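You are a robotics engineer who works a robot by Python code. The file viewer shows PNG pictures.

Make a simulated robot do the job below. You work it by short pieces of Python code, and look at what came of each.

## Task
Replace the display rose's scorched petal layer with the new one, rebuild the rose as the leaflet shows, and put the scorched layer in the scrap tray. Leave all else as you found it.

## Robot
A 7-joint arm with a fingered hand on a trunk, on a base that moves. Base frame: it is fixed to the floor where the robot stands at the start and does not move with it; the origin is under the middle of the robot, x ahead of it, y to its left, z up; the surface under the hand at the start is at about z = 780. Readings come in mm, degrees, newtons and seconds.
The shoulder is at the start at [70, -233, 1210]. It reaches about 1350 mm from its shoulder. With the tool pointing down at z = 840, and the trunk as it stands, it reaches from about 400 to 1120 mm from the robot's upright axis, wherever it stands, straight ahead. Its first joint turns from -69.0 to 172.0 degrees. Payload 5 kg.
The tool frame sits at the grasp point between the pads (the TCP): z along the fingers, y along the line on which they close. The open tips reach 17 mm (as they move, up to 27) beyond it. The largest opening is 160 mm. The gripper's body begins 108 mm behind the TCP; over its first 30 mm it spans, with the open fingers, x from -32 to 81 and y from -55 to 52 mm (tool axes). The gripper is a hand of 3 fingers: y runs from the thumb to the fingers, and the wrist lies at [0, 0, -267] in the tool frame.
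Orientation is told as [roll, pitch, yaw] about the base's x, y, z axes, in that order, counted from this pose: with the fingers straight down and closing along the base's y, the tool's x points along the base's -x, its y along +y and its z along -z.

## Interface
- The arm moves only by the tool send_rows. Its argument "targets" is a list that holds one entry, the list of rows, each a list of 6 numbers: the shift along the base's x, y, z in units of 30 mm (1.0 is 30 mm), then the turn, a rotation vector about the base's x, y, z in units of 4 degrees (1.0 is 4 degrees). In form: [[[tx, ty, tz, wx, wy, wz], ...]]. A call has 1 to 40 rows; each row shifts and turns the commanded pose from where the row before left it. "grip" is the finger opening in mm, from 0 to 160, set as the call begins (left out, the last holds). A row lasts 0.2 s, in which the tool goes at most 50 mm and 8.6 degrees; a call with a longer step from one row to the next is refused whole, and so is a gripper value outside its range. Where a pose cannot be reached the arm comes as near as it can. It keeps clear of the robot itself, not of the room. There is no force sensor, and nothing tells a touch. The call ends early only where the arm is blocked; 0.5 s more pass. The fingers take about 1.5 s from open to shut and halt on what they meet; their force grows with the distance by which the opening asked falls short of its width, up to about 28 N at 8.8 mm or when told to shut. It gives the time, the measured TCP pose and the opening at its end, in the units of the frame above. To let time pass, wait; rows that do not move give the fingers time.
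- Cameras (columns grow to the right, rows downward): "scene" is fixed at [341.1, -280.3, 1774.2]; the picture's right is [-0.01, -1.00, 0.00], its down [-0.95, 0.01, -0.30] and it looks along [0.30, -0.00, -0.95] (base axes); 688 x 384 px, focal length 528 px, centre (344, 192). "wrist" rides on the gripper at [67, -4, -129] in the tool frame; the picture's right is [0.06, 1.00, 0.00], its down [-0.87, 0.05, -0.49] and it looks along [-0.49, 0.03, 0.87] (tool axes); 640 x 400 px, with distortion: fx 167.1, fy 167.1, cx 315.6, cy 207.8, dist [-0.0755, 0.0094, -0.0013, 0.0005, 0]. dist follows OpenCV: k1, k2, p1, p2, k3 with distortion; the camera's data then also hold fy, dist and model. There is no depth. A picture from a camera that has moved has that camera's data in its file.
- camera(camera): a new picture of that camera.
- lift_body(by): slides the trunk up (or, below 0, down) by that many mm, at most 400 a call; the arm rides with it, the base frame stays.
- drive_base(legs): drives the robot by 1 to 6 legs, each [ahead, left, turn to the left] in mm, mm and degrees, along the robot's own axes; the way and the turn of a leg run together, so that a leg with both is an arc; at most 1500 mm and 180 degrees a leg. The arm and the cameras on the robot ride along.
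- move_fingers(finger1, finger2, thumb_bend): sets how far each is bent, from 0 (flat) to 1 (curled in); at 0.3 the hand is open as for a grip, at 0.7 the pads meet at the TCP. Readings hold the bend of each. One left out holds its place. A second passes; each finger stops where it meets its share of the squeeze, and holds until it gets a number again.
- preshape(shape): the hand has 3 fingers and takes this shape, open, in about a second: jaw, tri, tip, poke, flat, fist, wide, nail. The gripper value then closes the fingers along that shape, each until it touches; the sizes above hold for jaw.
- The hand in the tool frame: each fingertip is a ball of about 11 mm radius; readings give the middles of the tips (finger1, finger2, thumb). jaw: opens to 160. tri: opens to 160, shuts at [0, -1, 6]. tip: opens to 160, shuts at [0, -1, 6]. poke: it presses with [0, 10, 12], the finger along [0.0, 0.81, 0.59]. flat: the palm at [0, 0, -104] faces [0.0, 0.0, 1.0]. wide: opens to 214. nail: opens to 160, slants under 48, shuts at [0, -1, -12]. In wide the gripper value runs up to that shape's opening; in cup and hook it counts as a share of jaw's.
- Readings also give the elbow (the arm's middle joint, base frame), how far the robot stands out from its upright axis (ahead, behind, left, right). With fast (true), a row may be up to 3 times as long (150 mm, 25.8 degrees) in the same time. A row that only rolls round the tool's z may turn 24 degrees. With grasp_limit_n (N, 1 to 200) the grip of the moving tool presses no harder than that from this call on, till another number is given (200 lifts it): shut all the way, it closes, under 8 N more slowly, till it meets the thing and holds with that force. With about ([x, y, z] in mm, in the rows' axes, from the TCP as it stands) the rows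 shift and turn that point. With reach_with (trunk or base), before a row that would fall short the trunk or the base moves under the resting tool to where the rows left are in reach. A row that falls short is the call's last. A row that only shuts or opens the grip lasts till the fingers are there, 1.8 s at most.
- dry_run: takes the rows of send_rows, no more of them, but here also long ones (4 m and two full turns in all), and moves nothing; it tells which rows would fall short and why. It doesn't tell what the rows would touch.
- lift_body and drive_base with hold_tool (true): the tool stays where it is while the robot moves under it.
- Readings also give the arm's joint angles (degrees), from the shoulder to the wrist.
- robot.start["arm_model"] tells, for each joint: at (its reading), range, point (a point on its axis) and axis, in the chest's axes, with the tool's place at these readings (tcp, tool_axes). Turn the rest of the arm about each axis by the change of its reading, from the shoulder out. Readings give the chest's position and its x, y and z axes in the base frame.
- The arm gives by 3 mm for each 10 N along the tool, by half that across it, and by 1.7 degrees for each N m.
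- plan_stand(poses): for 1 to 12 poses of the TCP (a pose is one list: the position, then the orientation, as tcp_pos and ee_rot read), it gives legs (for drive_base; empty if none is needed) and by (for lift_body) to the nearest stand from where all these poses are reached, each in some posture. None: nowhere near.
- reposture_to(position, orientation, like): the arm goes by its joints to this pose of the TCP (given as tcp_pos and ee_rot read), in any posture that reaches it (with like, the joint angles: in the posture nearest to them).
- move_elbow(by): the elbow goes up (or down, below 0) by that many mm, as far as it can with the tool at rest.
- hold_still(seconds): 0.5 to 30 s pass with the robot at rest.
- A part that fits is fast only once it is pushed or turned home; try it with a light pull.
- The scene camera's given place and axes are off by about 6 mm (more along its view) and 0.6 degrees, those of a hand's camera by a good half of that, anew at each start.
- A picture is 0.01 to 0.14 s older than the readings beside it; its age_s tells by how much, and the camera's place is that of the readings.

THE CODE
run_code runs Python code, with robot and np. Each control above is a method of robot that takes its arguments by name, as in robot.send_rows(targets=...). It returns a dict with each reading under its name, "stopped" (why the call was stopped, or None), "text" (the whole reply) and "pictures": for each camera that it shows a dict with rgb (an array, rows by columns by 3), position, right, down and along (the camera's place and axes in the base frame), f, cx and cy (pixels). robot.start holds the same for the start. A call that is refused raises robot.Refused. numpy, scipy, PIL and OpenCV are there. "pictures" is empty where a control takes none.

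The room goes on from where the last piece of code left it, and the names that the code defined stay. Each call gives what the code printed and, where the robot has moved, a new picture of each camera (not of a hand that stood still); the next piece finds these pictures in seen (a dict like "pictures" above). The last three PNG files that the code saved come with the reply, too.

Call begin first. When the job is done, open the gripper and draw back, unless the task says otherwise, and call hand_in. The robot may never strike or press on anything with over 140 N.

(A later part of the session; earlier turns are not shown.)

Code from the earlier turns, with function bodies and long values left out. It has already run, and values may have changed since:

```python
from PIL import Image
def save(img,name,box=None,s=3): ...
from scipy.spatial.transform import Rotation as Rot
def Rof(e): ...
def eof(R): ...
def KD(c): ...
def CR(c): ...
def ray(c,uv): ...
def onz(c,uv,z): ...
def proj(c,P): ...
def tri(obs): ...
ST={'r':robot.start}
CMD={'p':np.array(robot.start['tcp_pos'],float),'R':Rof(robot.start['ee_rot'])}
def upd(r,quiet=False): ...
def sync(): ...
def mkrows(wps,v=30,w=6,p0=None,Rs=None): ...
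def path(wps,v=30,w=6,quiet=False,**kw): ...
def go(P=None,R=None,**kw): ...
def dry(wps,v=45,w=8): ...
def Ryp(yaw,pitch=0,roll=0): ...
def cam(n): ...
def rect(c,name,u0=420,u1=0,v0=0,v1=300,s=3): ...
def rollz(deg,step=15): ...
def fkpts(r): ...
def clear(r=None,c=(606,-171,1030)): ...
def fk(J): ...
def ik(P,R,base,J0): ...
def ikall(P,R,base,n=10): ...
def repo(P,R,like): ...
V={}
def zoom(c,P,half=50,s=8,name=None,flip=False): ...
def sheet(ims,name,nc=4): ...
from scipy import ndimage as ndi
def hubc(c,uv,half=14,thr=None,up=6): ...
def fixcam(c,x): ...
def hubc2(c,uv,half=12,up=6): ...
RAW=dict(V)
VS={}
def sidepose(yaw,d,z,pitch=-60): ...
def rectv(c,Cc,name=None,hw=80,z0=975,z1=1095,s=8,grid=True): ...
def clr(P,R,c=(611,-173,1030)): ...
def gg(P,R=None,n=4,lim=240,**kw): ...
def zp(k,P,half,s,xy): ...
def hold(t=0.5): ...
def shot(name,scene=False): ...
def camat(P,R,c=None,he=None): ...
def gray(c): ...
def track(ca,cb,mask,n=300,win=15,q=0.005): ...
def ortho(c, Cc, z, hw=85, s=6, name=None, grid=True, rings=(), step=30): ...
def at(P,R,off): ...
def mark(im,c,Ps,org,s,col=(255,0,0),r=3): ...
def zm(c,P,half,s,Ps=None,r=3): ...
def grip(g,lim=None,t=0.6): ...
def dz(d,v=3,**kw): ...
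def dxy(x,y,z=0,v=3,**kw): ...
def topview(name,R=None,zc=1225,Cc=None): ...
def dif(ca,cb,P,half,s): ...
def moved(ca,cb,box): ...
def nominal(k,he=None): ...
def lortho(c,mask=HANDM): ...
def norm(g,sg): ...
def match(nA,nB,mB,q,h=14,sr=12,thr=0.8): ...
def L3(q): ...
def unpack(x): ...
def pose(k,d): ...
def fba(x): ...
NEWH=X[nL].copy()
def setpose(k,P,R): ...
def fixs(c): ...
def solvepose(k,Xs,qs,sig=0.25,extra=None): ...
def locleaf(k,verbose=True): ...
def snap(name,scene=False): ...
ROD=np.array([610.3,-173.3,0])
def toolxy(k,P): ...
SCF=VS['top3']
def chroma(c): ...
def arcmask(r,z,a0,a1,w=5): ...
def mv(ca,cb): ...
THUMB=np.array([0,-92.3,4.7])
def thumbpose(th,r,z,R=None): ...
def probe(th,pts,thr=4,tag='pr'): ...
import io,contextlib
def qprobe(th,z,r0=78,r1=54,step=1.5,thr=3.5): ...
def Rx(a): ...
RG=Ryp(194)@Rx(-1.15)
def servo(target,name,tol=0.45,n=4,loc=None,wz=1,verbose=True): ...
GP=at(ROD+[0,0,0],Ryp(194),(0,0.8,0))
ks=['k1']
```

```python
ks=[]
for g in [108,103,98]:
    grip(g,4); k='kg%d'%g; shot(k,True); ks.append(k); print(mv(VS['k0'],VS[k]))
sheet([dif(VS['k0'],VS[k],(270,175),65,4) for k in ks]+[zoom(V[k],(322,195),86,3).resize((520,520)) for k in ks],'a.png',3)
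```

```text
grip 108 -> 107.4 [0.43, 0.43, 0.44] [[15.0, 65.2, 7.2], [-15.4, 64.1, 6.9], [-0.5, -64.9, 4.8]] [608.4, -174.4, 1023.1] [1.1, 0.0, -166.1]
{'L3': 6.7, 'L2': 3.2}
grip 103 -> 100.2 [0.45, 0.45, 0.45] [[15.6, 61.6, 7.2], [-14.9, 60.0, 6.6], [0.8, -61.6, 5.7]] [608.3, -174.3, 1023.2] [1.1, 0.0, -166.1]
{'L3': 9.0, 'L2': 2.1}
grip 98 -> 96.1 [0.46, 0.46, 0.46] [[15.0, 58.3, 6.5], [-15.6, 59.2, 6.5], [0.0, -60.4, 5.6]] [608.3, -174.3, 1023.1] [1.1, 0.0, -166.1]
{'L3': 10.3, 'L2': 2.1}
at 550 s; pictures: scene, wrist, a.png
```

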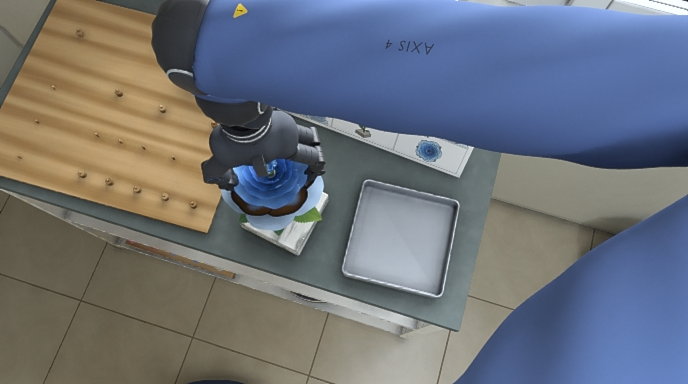

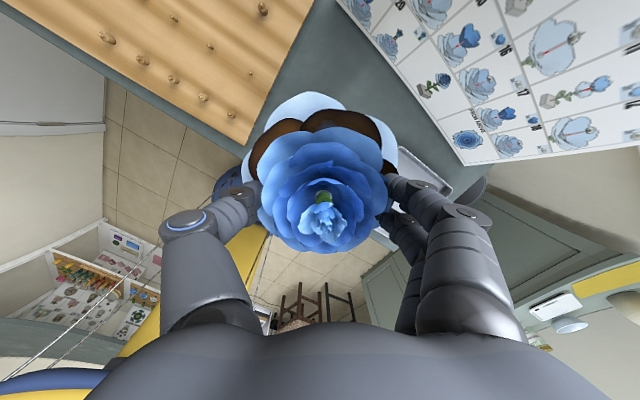

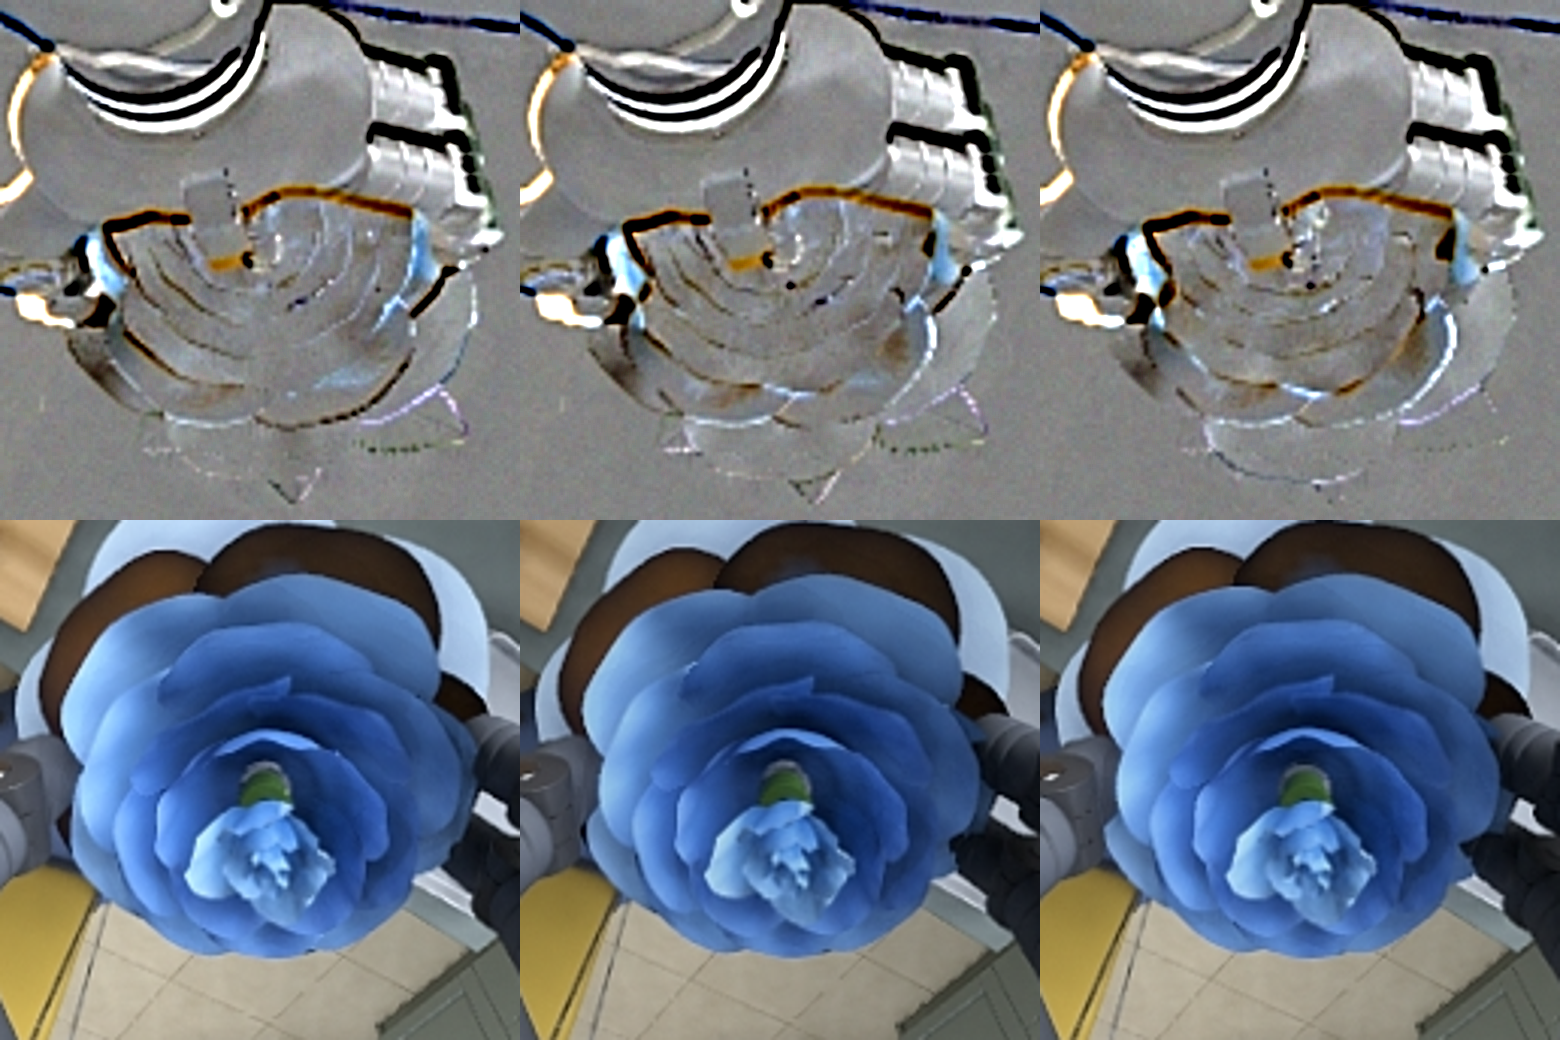

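```python
ks=[]
for g in [93,88]:
    grip(g,4); k='kg%d'%g; shot(k,True); ks.append(k); print(mv(VS['k0'],VS[k]))
    if ST['r']['fingertips'][0][1]-ST['r']['fingertips'][2][1]-22.8>g+2.5: break
sheet([dif(VS['kg98'],VS[k],(270,175),65,4) for k in ks]+[zoom(V[k],(322,195),86,3).resize((520,520)) for k in ks],'a.png',len(ks))
```

```text
grip 93 -> 91.2 [0.47, 0.47, 0.47] [[15.6, 55.7, 7.0], [-15.4, 56.2, 5.5], [-0.2, -57.9, 5.4]] [610.3, -174.4, 1025.0] [1.2, 0.0, -166.1]
{'L3': 20.2, 'L2': 4.0}
grip 88 -> 88.9 [0.48, 0.49, 0.48] [[14.7, 55.9, 6.1], [-15.0, 52.4, 7.4], [0.6, -57.3, 4.9]] [610.1, -174.1, 1024.7] [1.1, 0.0, -166.1]
{'L3': 31.7, 'L2': 6.4}
at 554 s; pictures: scene, wrist, a.png
```

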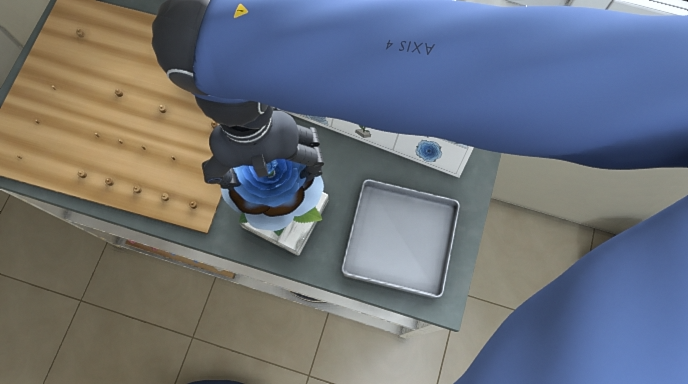

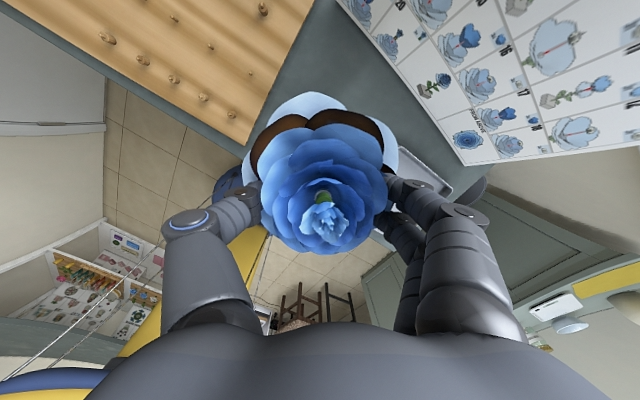

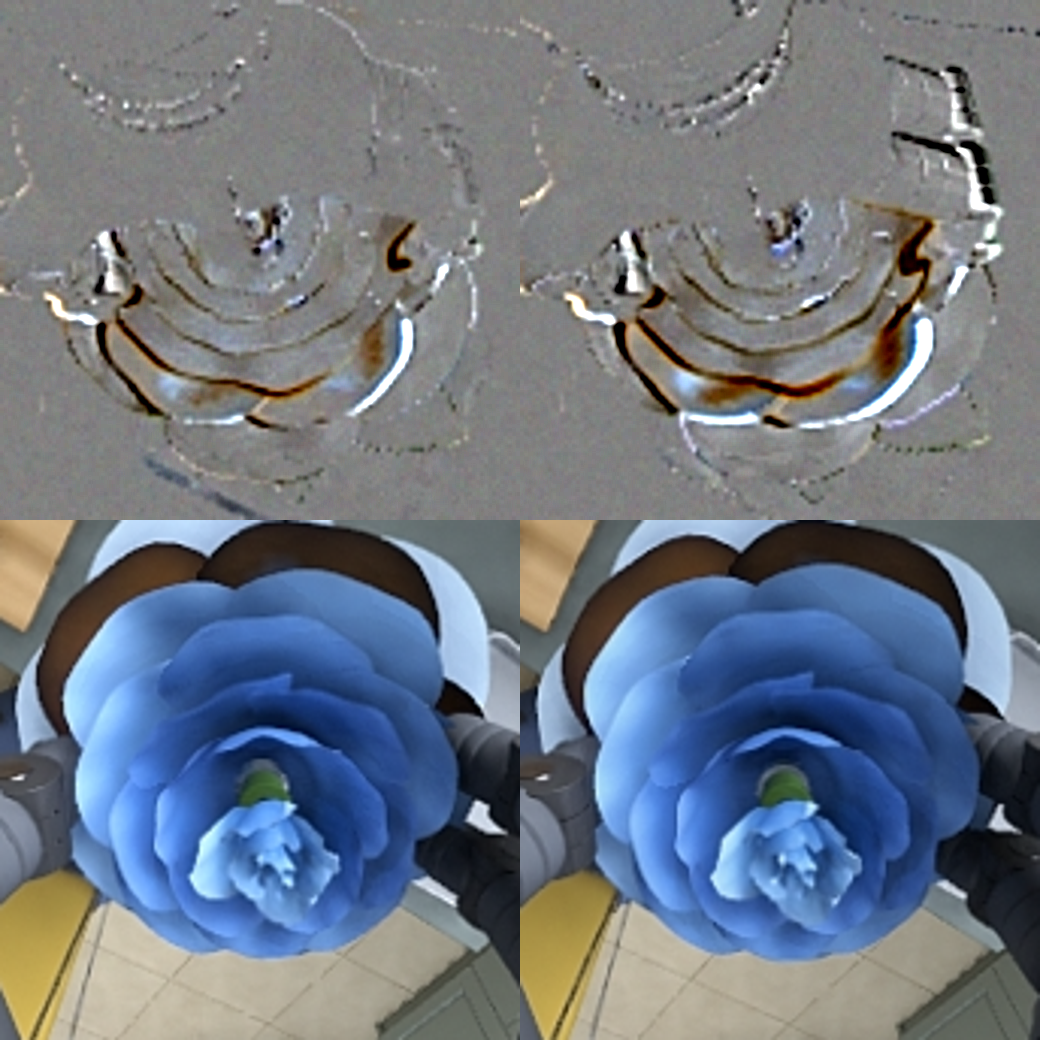

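```python
locleaf('kg88')
dz(4,v=1); shot('kl1',True); locleaf('kl1'); print(ST['r']['opening'],ST['r']['fingertips'])
ks=['k0','kg88','kl1']
sheet([dif(VS['kg88'],VS['kl1'],(270,175),65,4),dif(V['kg88'],V['kl1'],(322,195),86,3).resize((520,520)),zoom(VS['kl1'],(270,175),65,4)]+[zoom(V[k],(322,195),86,3).resize((520,520)) for k in ['k1024','kg88','kl1']],'a.png',3)
```

```text
kg88 n 38 tcp [ 609.44 -172.17 1024.11] rot [   0.9     0.05 -166.16] sd [0.27 0.24 0.31] rms 0.09
t 555.6 tcp [609.6, -173.0, 1027.2] rot [1.0, 0.1, -166.1] open 89.6 stop None J [113.6, 47.6, -123.4, 126.0, -69.4, 2.9, -119.6]
  ERR [ 2.73  1.58 -0.9 ]
kl1 n 39 tcp [ 610.36 -172.06 1027.02] rot [   0.92    0.14 -166.17] sd [0.27 0.25 0.3 ] rms 0.1
89.8 [[14.7, 55.9, 6.1], [-15.0, 52.4, 7.4], [-0.5, -57.6, 5.3]]
at 556 s; pictures: scene, wrist, a.png
```

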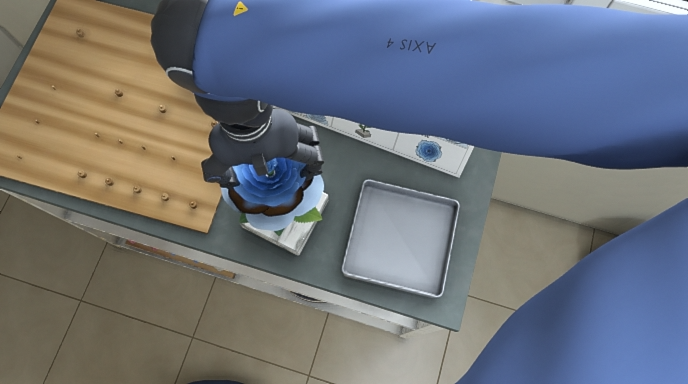

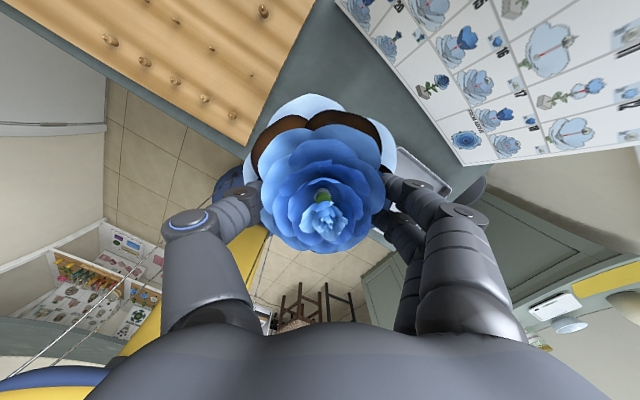

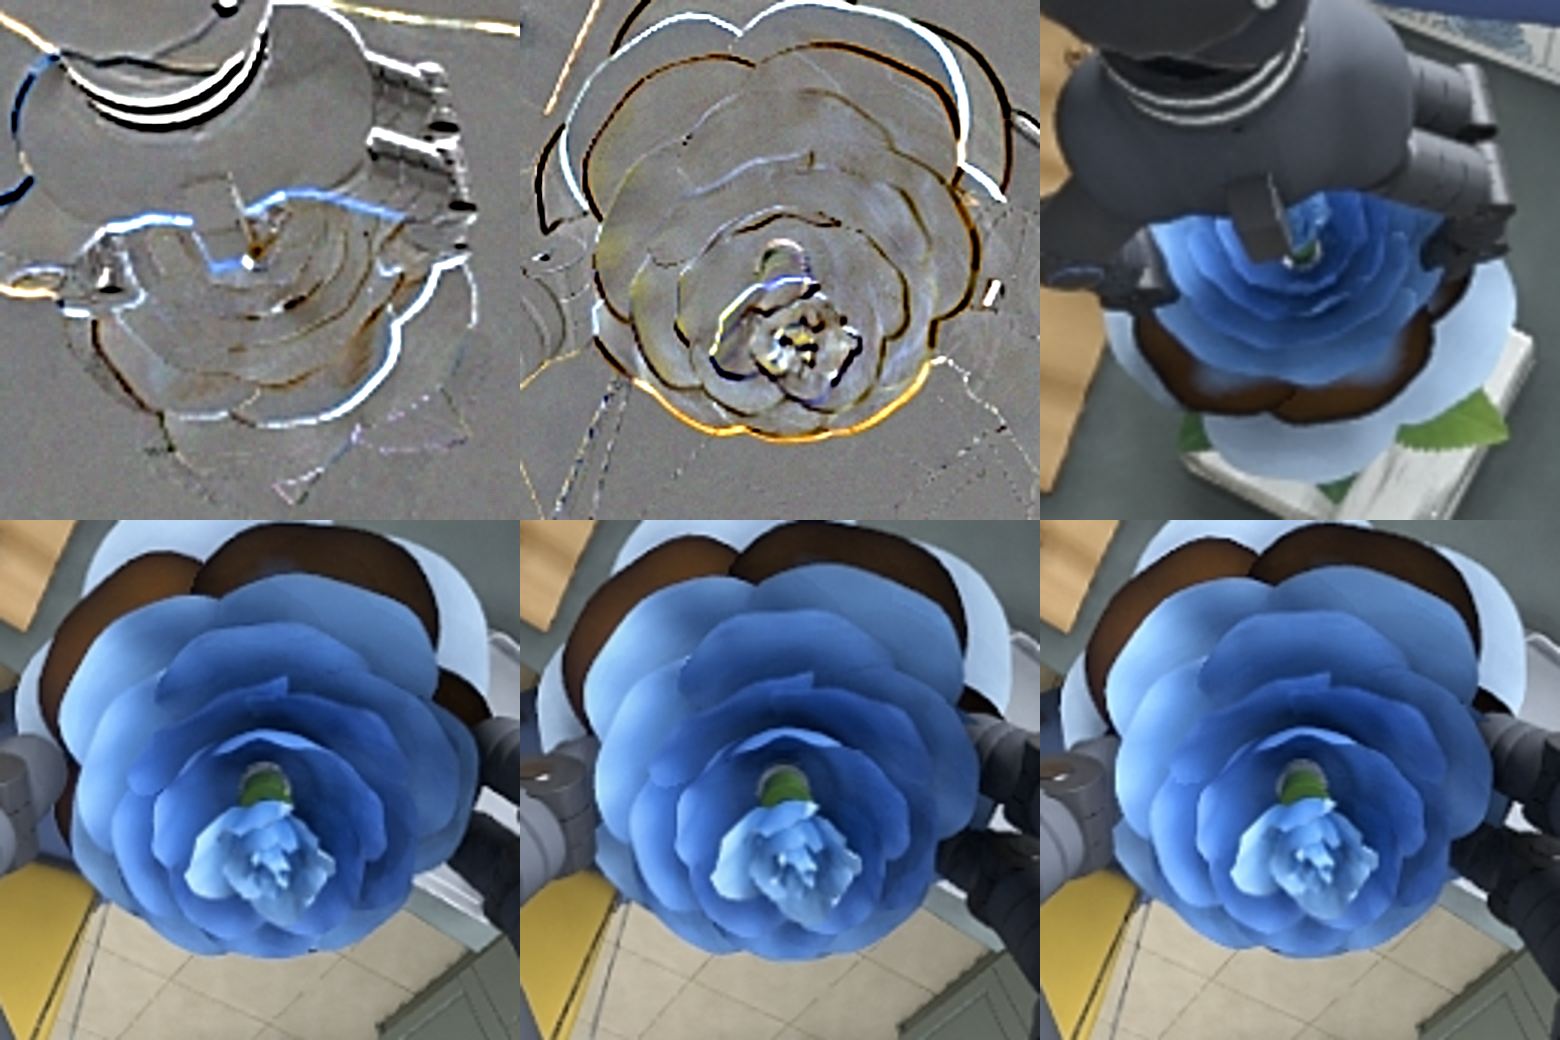

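```python
dz(-2.5,v=1); grip(124,200); dz(8,v=2); grip(160); shot('m0',True)
def shift(ca,cb,m,cen):
    A=chroma(ca);B=chroma(cb); yy,xx=np.nonzero(m); p=np.zeros(3); a=A[yy,xx]
    gy,gx=np.gradient(B)
    for it in range(12):
        X=xx+p[0]-p[2]*(yy-cen[1]);Y=yy+p[1]+p[2]*(xx-cen[0]); S=lambda I:ndi.map_coordinates(I,[Y,X],order=1)
        g1,g2=S(gx),S(gy); J=np.c_[g1,g2,-g1*(yy-cen[1])+g2*(xx-cen[0]),np.ones(len(a)),a]
        d=np.linalg.lstsq(J,a-S(B),rcond=None)[0]; p+=d[:3]
    return np.array([-p[1]*1.45,-p[0]*1.45,-np.degrees(p[2])])
C3=proj(SCF,ROD+[0,0,1025])[0]
MK={'L3':arcmask(57,1025,125,240,8),'L2':arcmask(72,1010,130,235,7)}
def mv2(ca,cb): return {k:shift(ca,cb,m,C3).round(1) for k,m in MK.items()}
for a,b in [('k0','k1028'),('k0','k1024'),('k0','kg108'),('k0','kg103'),('k0','kg98'),('kg98','kg93'),('kg93','kg88'),('kg88','kl1'),('k0','m0')]: print(a,b,mv2(VS[a],VS[b]))
sheet([zoom(VS[k],(270,180),55,5) for k in ['k0','kl1','m0']],'a.png',3)
```

```text
t 557.0 tcp [608.6, -172.9, 1026.1] rot [1.0, 0.1, -166.1] open 89.0 stop None J [114.2, 47.4, -124.2, 126.2, -68.8, 3.0, -119.5]
grip 124 -> 124.0 [0.39, 0.39, 0.39] [[14.9, 72.9, 6.1], [-14.8, 72.0, 6.2], [-0.4, -73.9, 4.8]] [608.9, -173.4, 1026.2] [1.1, 0.1, -166.1]
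t 559.9 tcp [609.4, -174.8, 1034.3] rot [1.1, 0.1, -166.1] open 124.0 stop None J [114.8, 47.5, -123.8, 126.3, -69.4, 3.8, -119.4]
  ERR [ 2.53 -0.22  0.7 ]
grip 160 -> 160.0 [0.3, 0.3, 0.3] [[14.9, 89.3, 6.7], [-15.0, 90.8, 6.9], [-0.1, -92.0, 4.6]] [609.4, -174.8, 1034.2] [1.1, 0.1, -166.1]
k0 k1028 {'L3': array([ 0. , -0. , -0.1]), 'L2': array([0. , 0.1, 0.1])}
k0 k1024 {'L3': array([ 0.1, -0.5, -0.6]), 'L2': array([ 0. , -0.4, -0.3])}
k0 kg108 {'L3': array([ 0.1, -0.8, -1.7]), 'L2': array([-0.2, -0.7, -1. ])}
k0 kg103 {'L3': array([ 0. , -0.1, -1.9]), 'L2': array([-0. , -0. , -0.9])}
k0 kg98 {'L3': array([ 0.1,  0.5, -1.4]), 'L2': array([ 0. ,  0.4, -0.6])}
kg98 kg93 {'L3': array([ 1.2,  0. , -2.5]), 'L2': array([-0.3,  1.5, -0.7])}
kg93 kg88 {'L3': array([ 1.2,  1. , -1.7]), 'L2': array([ 0.7,  1.1, -1.2])}
kg88 kl1 {'L3': array([ 0.4,  0.8, -0.5]), 'L2': array([0. , 1. , 0.5])}
k0 m0 {'L3': array([ 0.1,  0.4, -4.5]), 'L2': array([-0.3,  0.3, -2.2])}
at 562 s; pictures: scene, wrist, a.png
```

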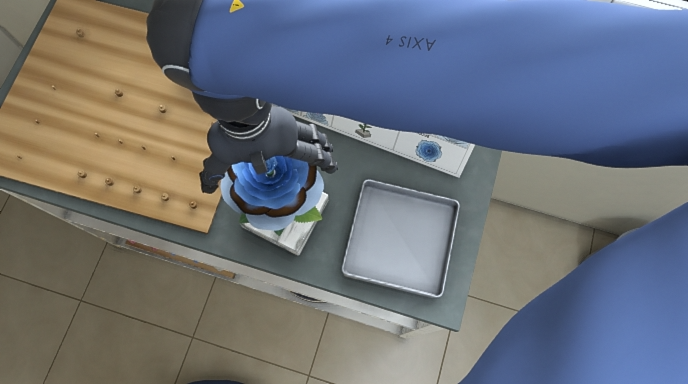

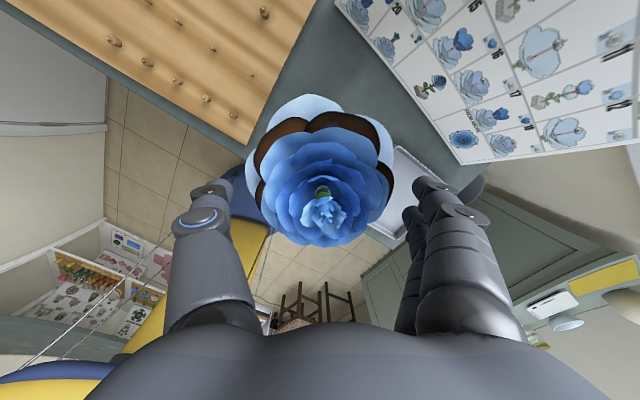

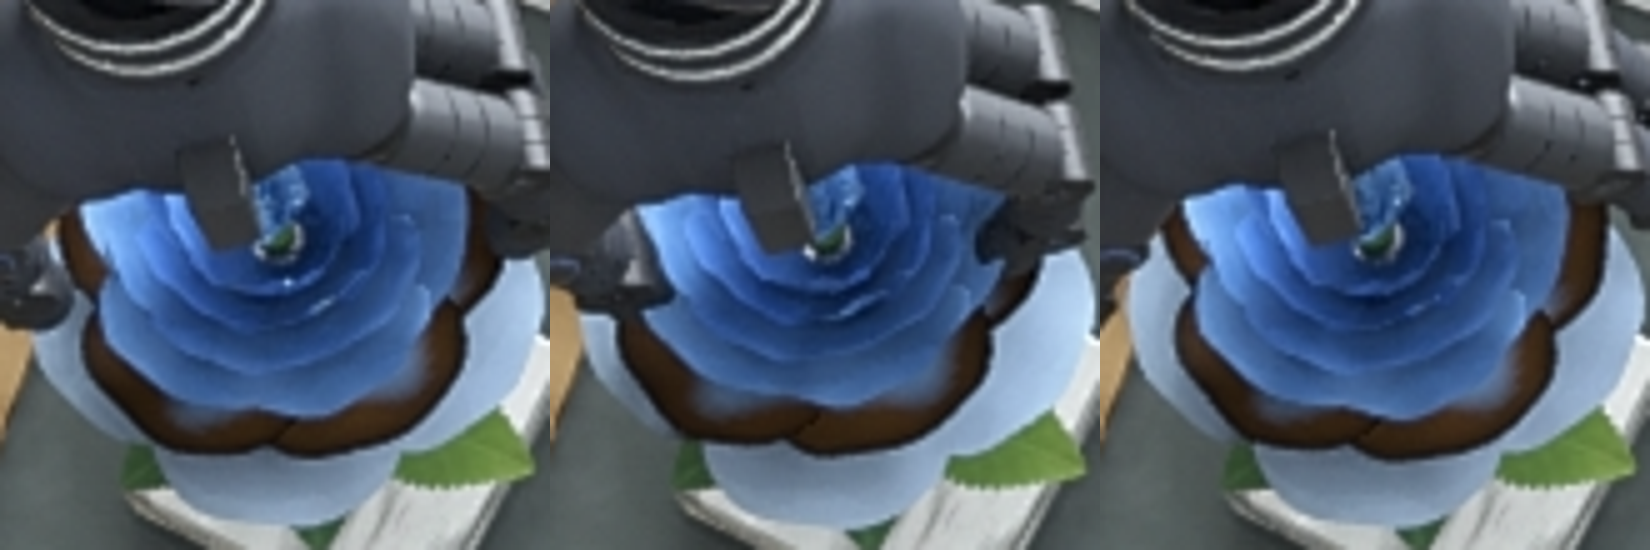

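```python
def curve(th,pts,stop=2.0,tag='pr',back=True):
    log=[]
    with contextlib.redirect_stdout(io.StringIO()):
        go(*thumbpose(th,*pts[0]),v=4,w=3,quiet=True); shot(tag+'0',True)
        for r,z in pts[1:]:
            go(*thumbpose(th,r,z),v=2,quiet=True); shot(tag,True); m=mv2(VS[tag+'0'],VS[tag])
            q=V[tag]['tcp']+V[tag]['R']@THUMB-ROD
            log.append('r %.1f z %.1f th %.0f L3 %s L2 %s'%(np.hypot(*q[:2]),q[2],np.degrees(np.arctan2(q[1],q[0])),m['L3'],m['L2']))
            if np.hypot(*m['L3'][:2])>stop or abs(m['L3'][2])>2*stop: break
        if back: go(*thumbpose(th,*pts[0]),v=3,quiet=True); shot(tag+'e',True); log.append('after '+str(mv2(VS[tag+'0'],VS[tag+'e'])))
    print('\n'.join(log))
MK={'L3':arcmask(57,1025,140,225,8),'L2':arcmask(72,1010,140,220,7)}
curve(97,[(80,1020)]+[(r,1020) for r in np.arange(68,47,-2)])
zoom(V['pr'],(280,200),55,8).save('a.png')
```

```text
r 68.7 z 1020.7 th 96 L3 [ 0. -0.  0.] L2 [-0.1 -0.1  0.1]
r 67.9 z 1020.5 th 96 L3 [ 0. -0. -0.] L2 [-0.1 -0.1  0. ]
r 65.6 z 1020.6 th 96 L3 [ 0.  -0.4 -0.4] L2 [-0.1 -0.4 -0.4]
r 63.2 z 1020.3 th 96 L3 [ 0.  -1.  -0.8] L2 [-0.2 -0.4 -0.4]
r 62.2 z 1021.1 th 95 L3 [ 0.1 -1.5 -1. ] L2 [-0.2 -0.8 -0.6]
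r 59.4 z 1020.0 th 95 L3 [ 0.2 -2.1 -1.4] L2 [-0.  -1.  -0.6]
after {'L3': array([-0.2, -0.3, -0.3]), 'L2': array([-0.2, -0.5, -0.3])}
at 574 s; pictures: scene, wrist, a.png
```

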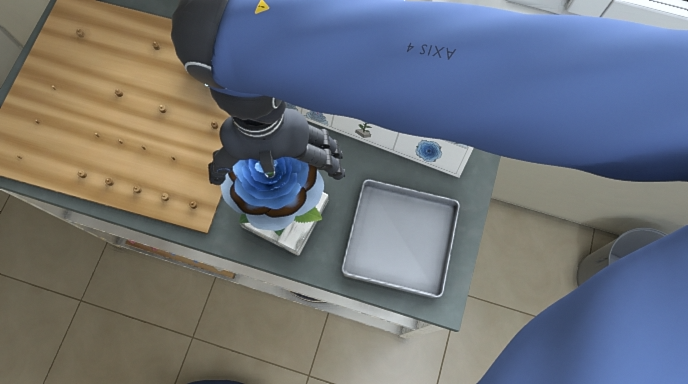

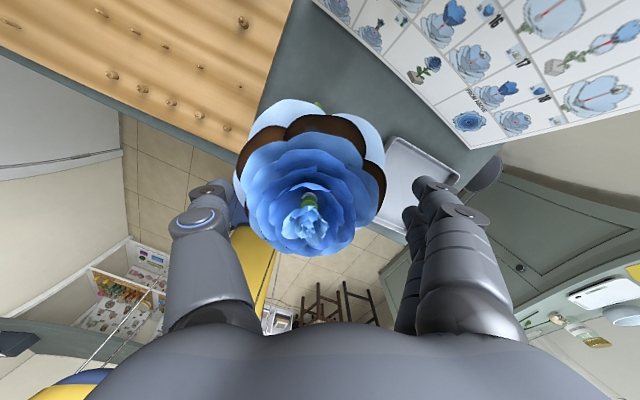

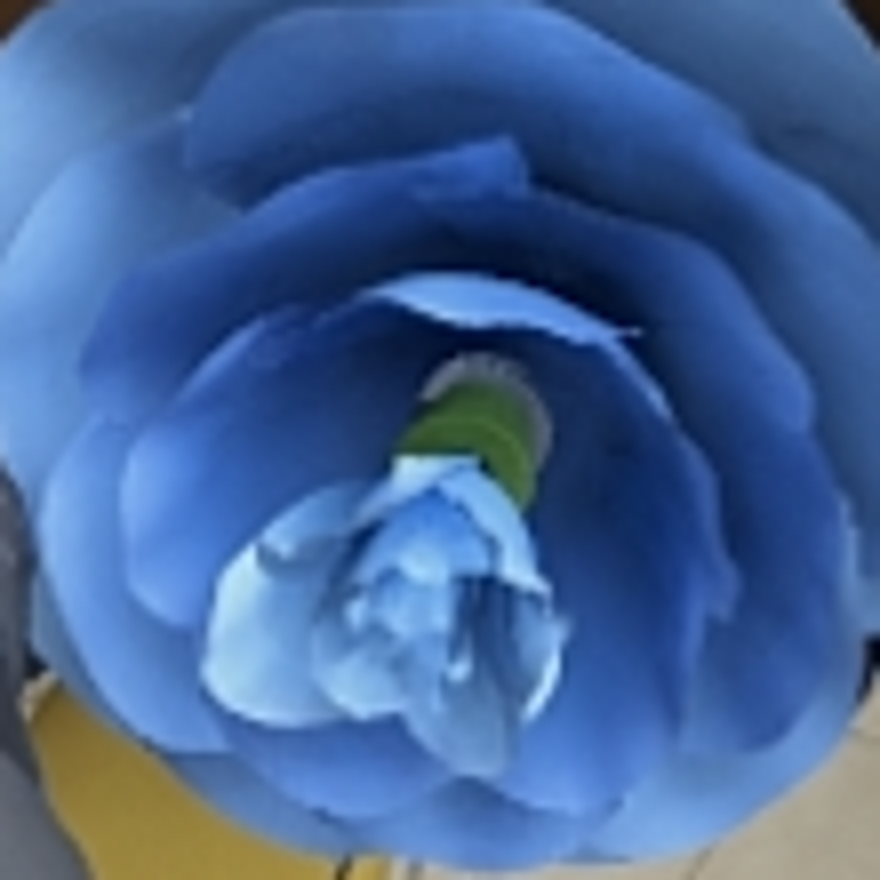

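```python
for k in ['pr0','pr','pre']: print(k,RAW[k]['r']['fingertips'],RAW[k]['r']['bend'],RAW[k]['tcp']-RAW[k]['cmd'],RAW[k]['r']['ee_rot'])
sheet([dif(VS['pr0'],VS['pr'],(272,195),65,6),zoom(VS['pr'],(272,195),65,6)],'a.png',2)
sheet([zoom(V[k],(245,200),40,7) for k in ['pr0','pr']],'b.png',2)
```

```text
pr0 [[14.9, 89.3, 6.7], [-15.0, 90.8, 6.9], [-0.1, -92.0, 4.6]] [0.3, 0.3, 0.3] [ 1.6   1.11 -0.4 ] [0.2, -0.1, -173.0]
pr [[14.9, 89.3, 6.7], [-15.0, 90.8, 6.9], [0.3, -91.6, 3.8]] [0.3, 0.3, 0.3] [ 1.72  1.14 -0.2 ] [0.1, -0.1, -173.0]
pre [[14.9, 89.3, 6.7], [-15.0, 90.8, 6.9], [0.1, -91.4, 5.3]] [0.3, 0.3, 0.3] [ 2.7  -0.69  0.6 ] [0.2, -0.1, -173.0]
at 574 s; pictures: a.png, b.png
```

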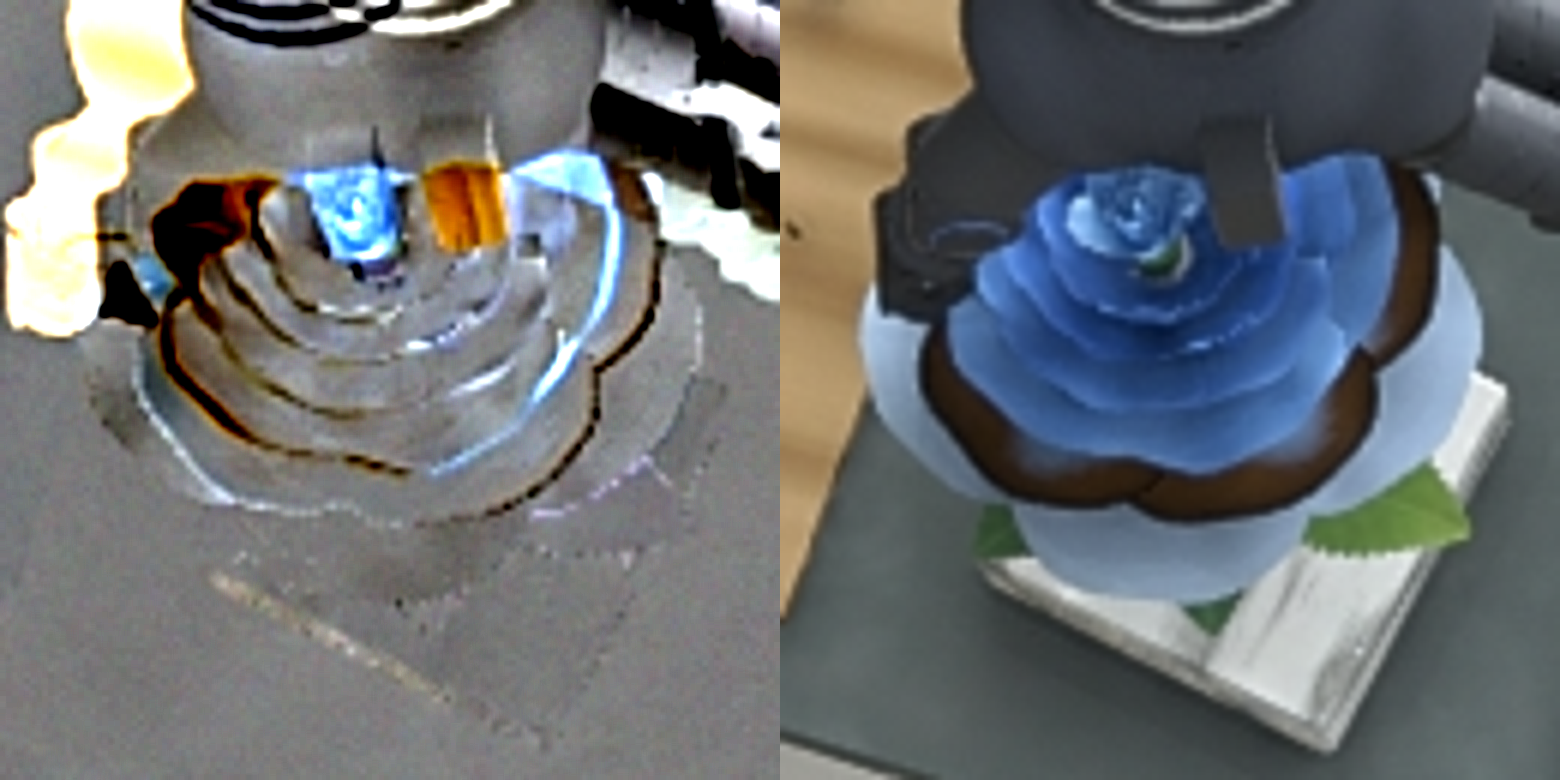

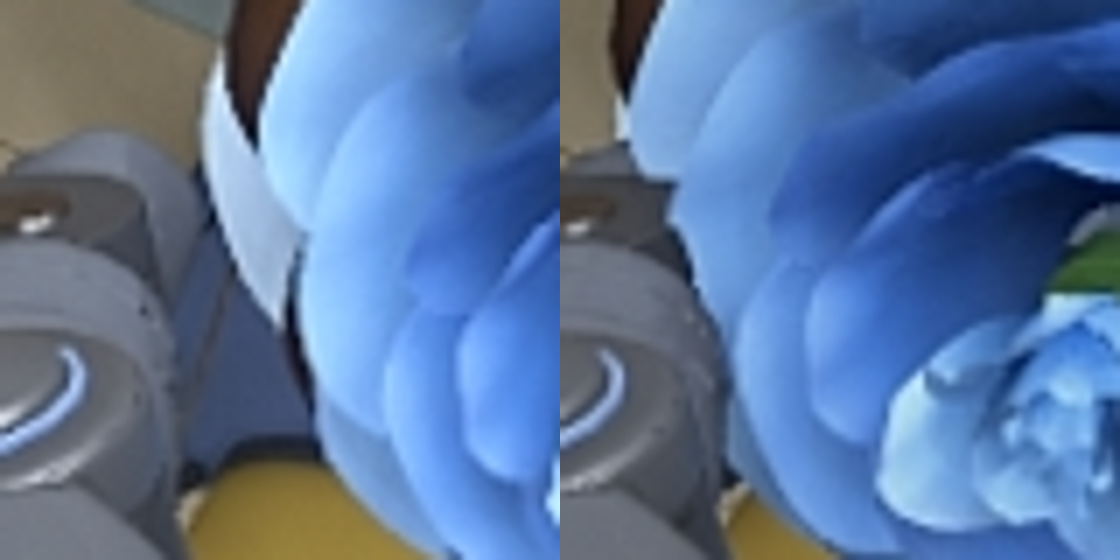

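```python
go(CMD['p']+[0,0,90],v=12,quiet=True)
go((800,0,1130),Ryp(120),w=8)
gg((905,0,960),None,2)
topview('n0',Ryp(100),1020,NEWH)
ortho(V['n0'],NEWH,835,90,6,'a.png',rings=(62,74))
sheet([Image.fromarray(V[k]['rgb']) for k in ['b2','c10','p1','n0']],'b.png',2)
```

```text
t 578.6 tcp [803.7, -0.8, 1129.9] rot [0.3, 0.0, 120.1] open 159.1 stop None J [114.0, 24.5, -116.0, 96.6, -72.5, 19.6, -50.2]
  ERR [ 3.7 -0.8 -0.1]
  ERR [ 3.6 -0.9  0.1]
  ERR [3.6 0.7 1.1]
t 581.1 tcp [908.6, 0.7, 961.1] rot [0.3, 0.0, 120.3] open 159.1 stop None J [101.2, 17.1, -122.0, 76.3, -64.6, 16.7, -60.4]
[458, 404, 404, 379, 349]
t 582.4 tcp [907.7, 23.9, 889.1] rot [0.1, 0.0, 100.3] open 159.1 stop None J [94.1, 15.4, -118.7, 72.1, -64.5, 11.6, -42.0]
at 583 s; pictures: scene, wrist, a.png, b.png
```

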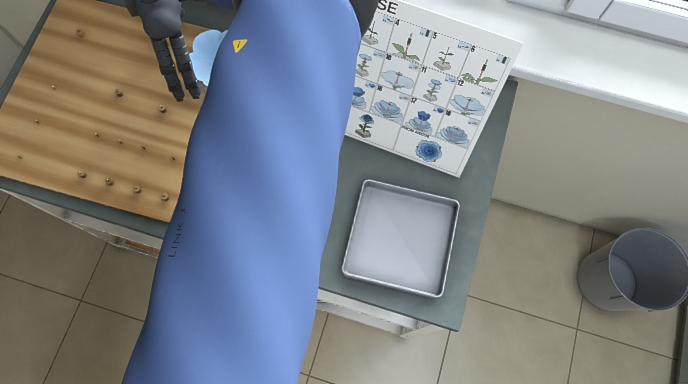

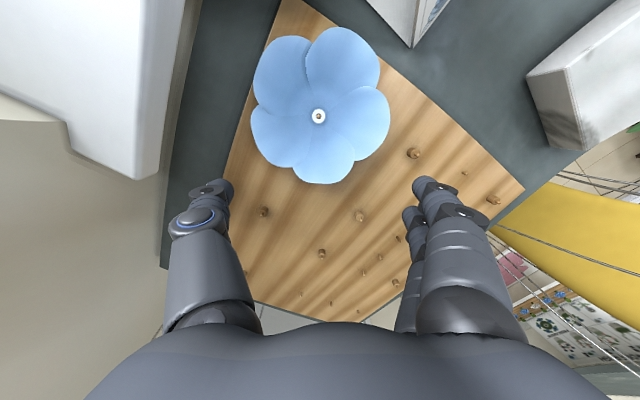

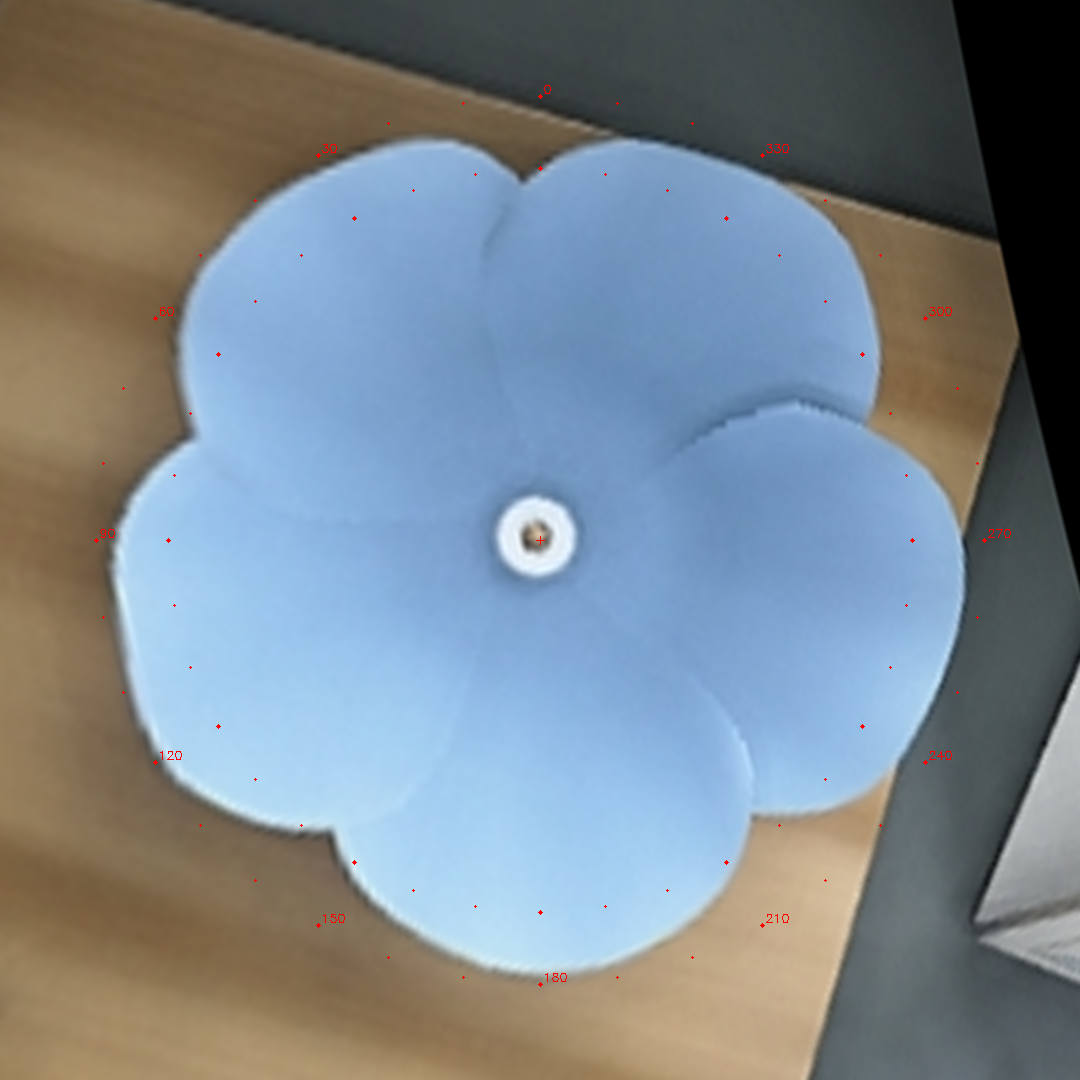

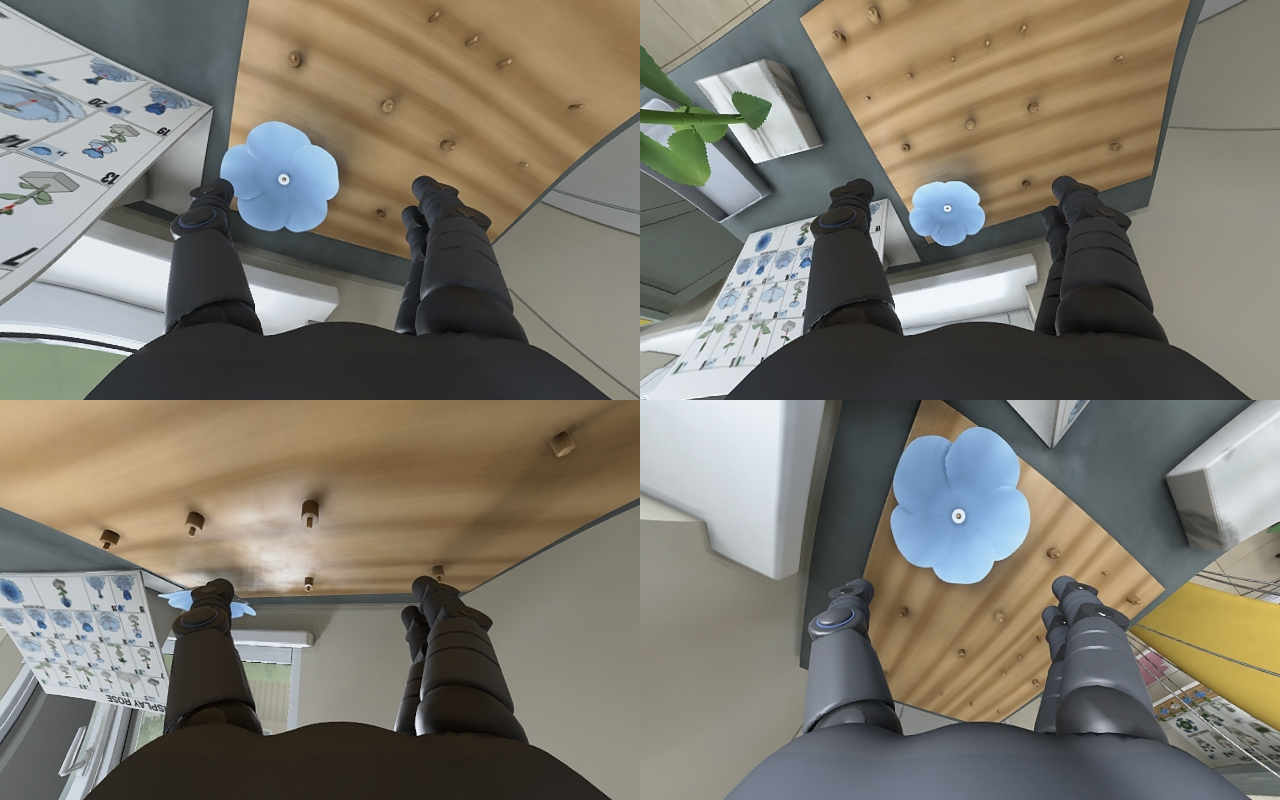

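```python
sc,e=tri([(V['n0'],(137,179)),(V['b2'],(338,303)),(V['c10'],(396,268)),(V['p1'],(313,245))]);print('sill corner',sc,e)
print('sill edge',onz(V['n0'],(165,40),sc[2]),onz(V['n0'],(152,130),sc[2]))
print('leaflet front corner',onz(V['n0'],(411,47),782),'rear',onz(V['c10'],(281,263),782))
NN=[]
for ang,r,in [(3,59.5),(73,59.5),(144.5,59.5),(218,58),(290,58)]:
    P=np.array([NEWH[0]+r*np.cos(np.radians(ang)),NEWH[1]+r*np.sin(np.radians(ang)),835]); NN.append(proj(V['n0'],P)[0])
ims=[]
for k in ['c6','c8']: ims.append(rectv(V[k],NEWH,None,90,790,880,6))
ims.append(rectv(V['p3'],NEWH,None,90,780,870,6))
sheet(ims,'a.png',1)
```

```text
sill corner [1095.49   51.04  878.46] [6.2, 2.6, 7.7, 7.1]
sill edge [1039.06  -62.37  878.46] [1059.68    0.1   878.46]
leaflet front corner [ 841.27 -131.8   782.  ] rear [1027.91 -209.68  782.  ]
cam [746.92  29.29 973.48] right [-0.35 -0.94  0.  ]
cam [896.81 129.64 978.8 ] right [-0.99 -0.17  0.  ]
cam [781.49 183.45 862.34] right [-0.84 -0.55  0.  ]
at 583 s; pictures: a.png
```

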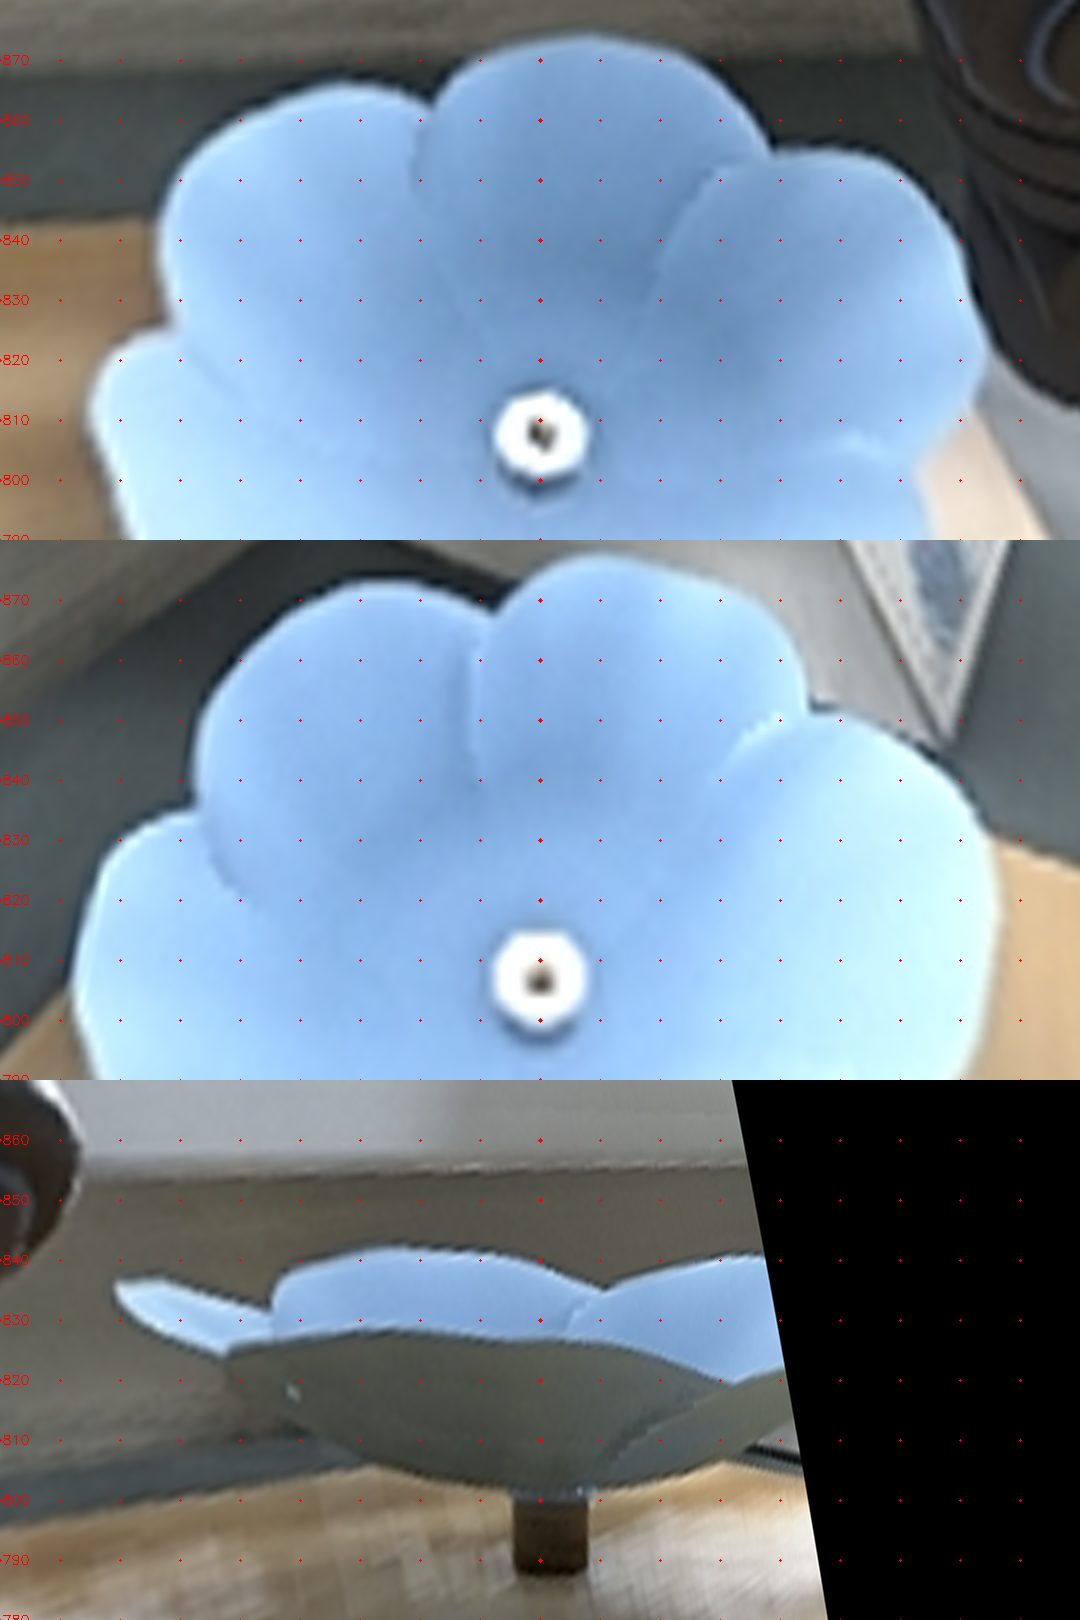

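```python
RN=Ryp(20)@Rx(-3.3)
FING=lambda g:(np.array([15,g/2+10.5,6.3]),np.array([-15,g/2+10.5,6.3]),np.array([0,-g/2-12.3,4.7]))
NP=at([NEWH[0],NEWH[1],0],Ryp(20),(0,-4.7,0))+[0,0,836]
print([NP+RN@f for f in FING(131)])
go(NP+[0,0,55],RN,w=8,grip=150); go(NP+[0,0,15],v=8); shot('n1'); 
q,ev=hubc2(V['n1'],proj(V['n1'],NEWH)[0]); e=onz(V['n1'],q,NEWH[2])-NEWH; print('hub seen off by',e)
go(NP+[e[0],e[1],0]-(V['n1']['tcp']-CMD['p'])*[1,1,0],v=3); shot('n2')
q,ev=hubc2(V['n2'],proj(V['n2'],NEWH)[0]); print('hub in tool',toolxy('n2',onz(V['n2'],q,NEWH[2])),V['n2']['tcp'])
ks=['n2']
for g in [136,130,124]:
    grip(g,3); k='ng%d'%g; shot(k); ks.append(k)
sheet([zoom(V[k],(320,195),110,2) for k in ks]+[dif(V['n2'],V[k],(320,195),110,2) for k in ks],'a.png',4)
```

```text
[array([883.69,  33.18, 834.09]), array([911.88,  43.44, 834.09]), array([ 950.33, -106.06,  826.83])]
t 585.7 tcp [926.4, -32.3, 892.2] rot [3.4, 0.1, 20.1] open 151.2 stop None J [89.5, 21.1, -108.7, 67.9, -70.6, 9.2, 27.9]
  ERR [2.54 1.03 1.2 ]
t 587.2 tcp [926.4, -34.2, 851.2] rot [3.4, 0.1, 20.2] open 151.2 stop None J [86.8, 20.5, -109.2, 65.8, -68.6, 8.1, 26.7]
  ERR [ 2.54 -0.87  0.2 ]
hub seen off by [ 0.59 -0.38  0.  ]
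t 589.2 tcp [923.7, -33.2, 835.3] rot [3.4, 0.1, 20.2] open 151.2 stop None J [85.4, 20.0, -109.6, 64.9, -67.4, 7.5, 26.5]
hub in tool [ 0.08 -7.83 27.72] [923.83 -32.26 835.9 ]
grip 136 -> 138.3 [0.36, 0.36, 0.35] [[15.0, 78.8, 7.3], [-15.4, 79.4, 6.9], [-0.3, -79.9, 5.1]] [923.7, -33.2, 835.5] [3.4, 0.0, 20.2]
grip 130 -> 130.4 [0.38, 0.37, 0.37] [[15.4, 75.0, 6.1], [-15.7, 75.3, 7.5], [-0.5, -76.4, 5.1]] [923.7, -33.2, 835.5] [3.4, 0.0, 20.2]
grip 124 -> 124.1 [0.39, 0.39, 0.39] [[14.8, 71.6, 5.7], [-14.5, 73.5, 6.9], [0.2, -75.1, 5.8]] [923.8, -33.4, 835.7] [3.3, 0.0, 20.2]
at 597 s; pictures: scene, wrist, a.png
```

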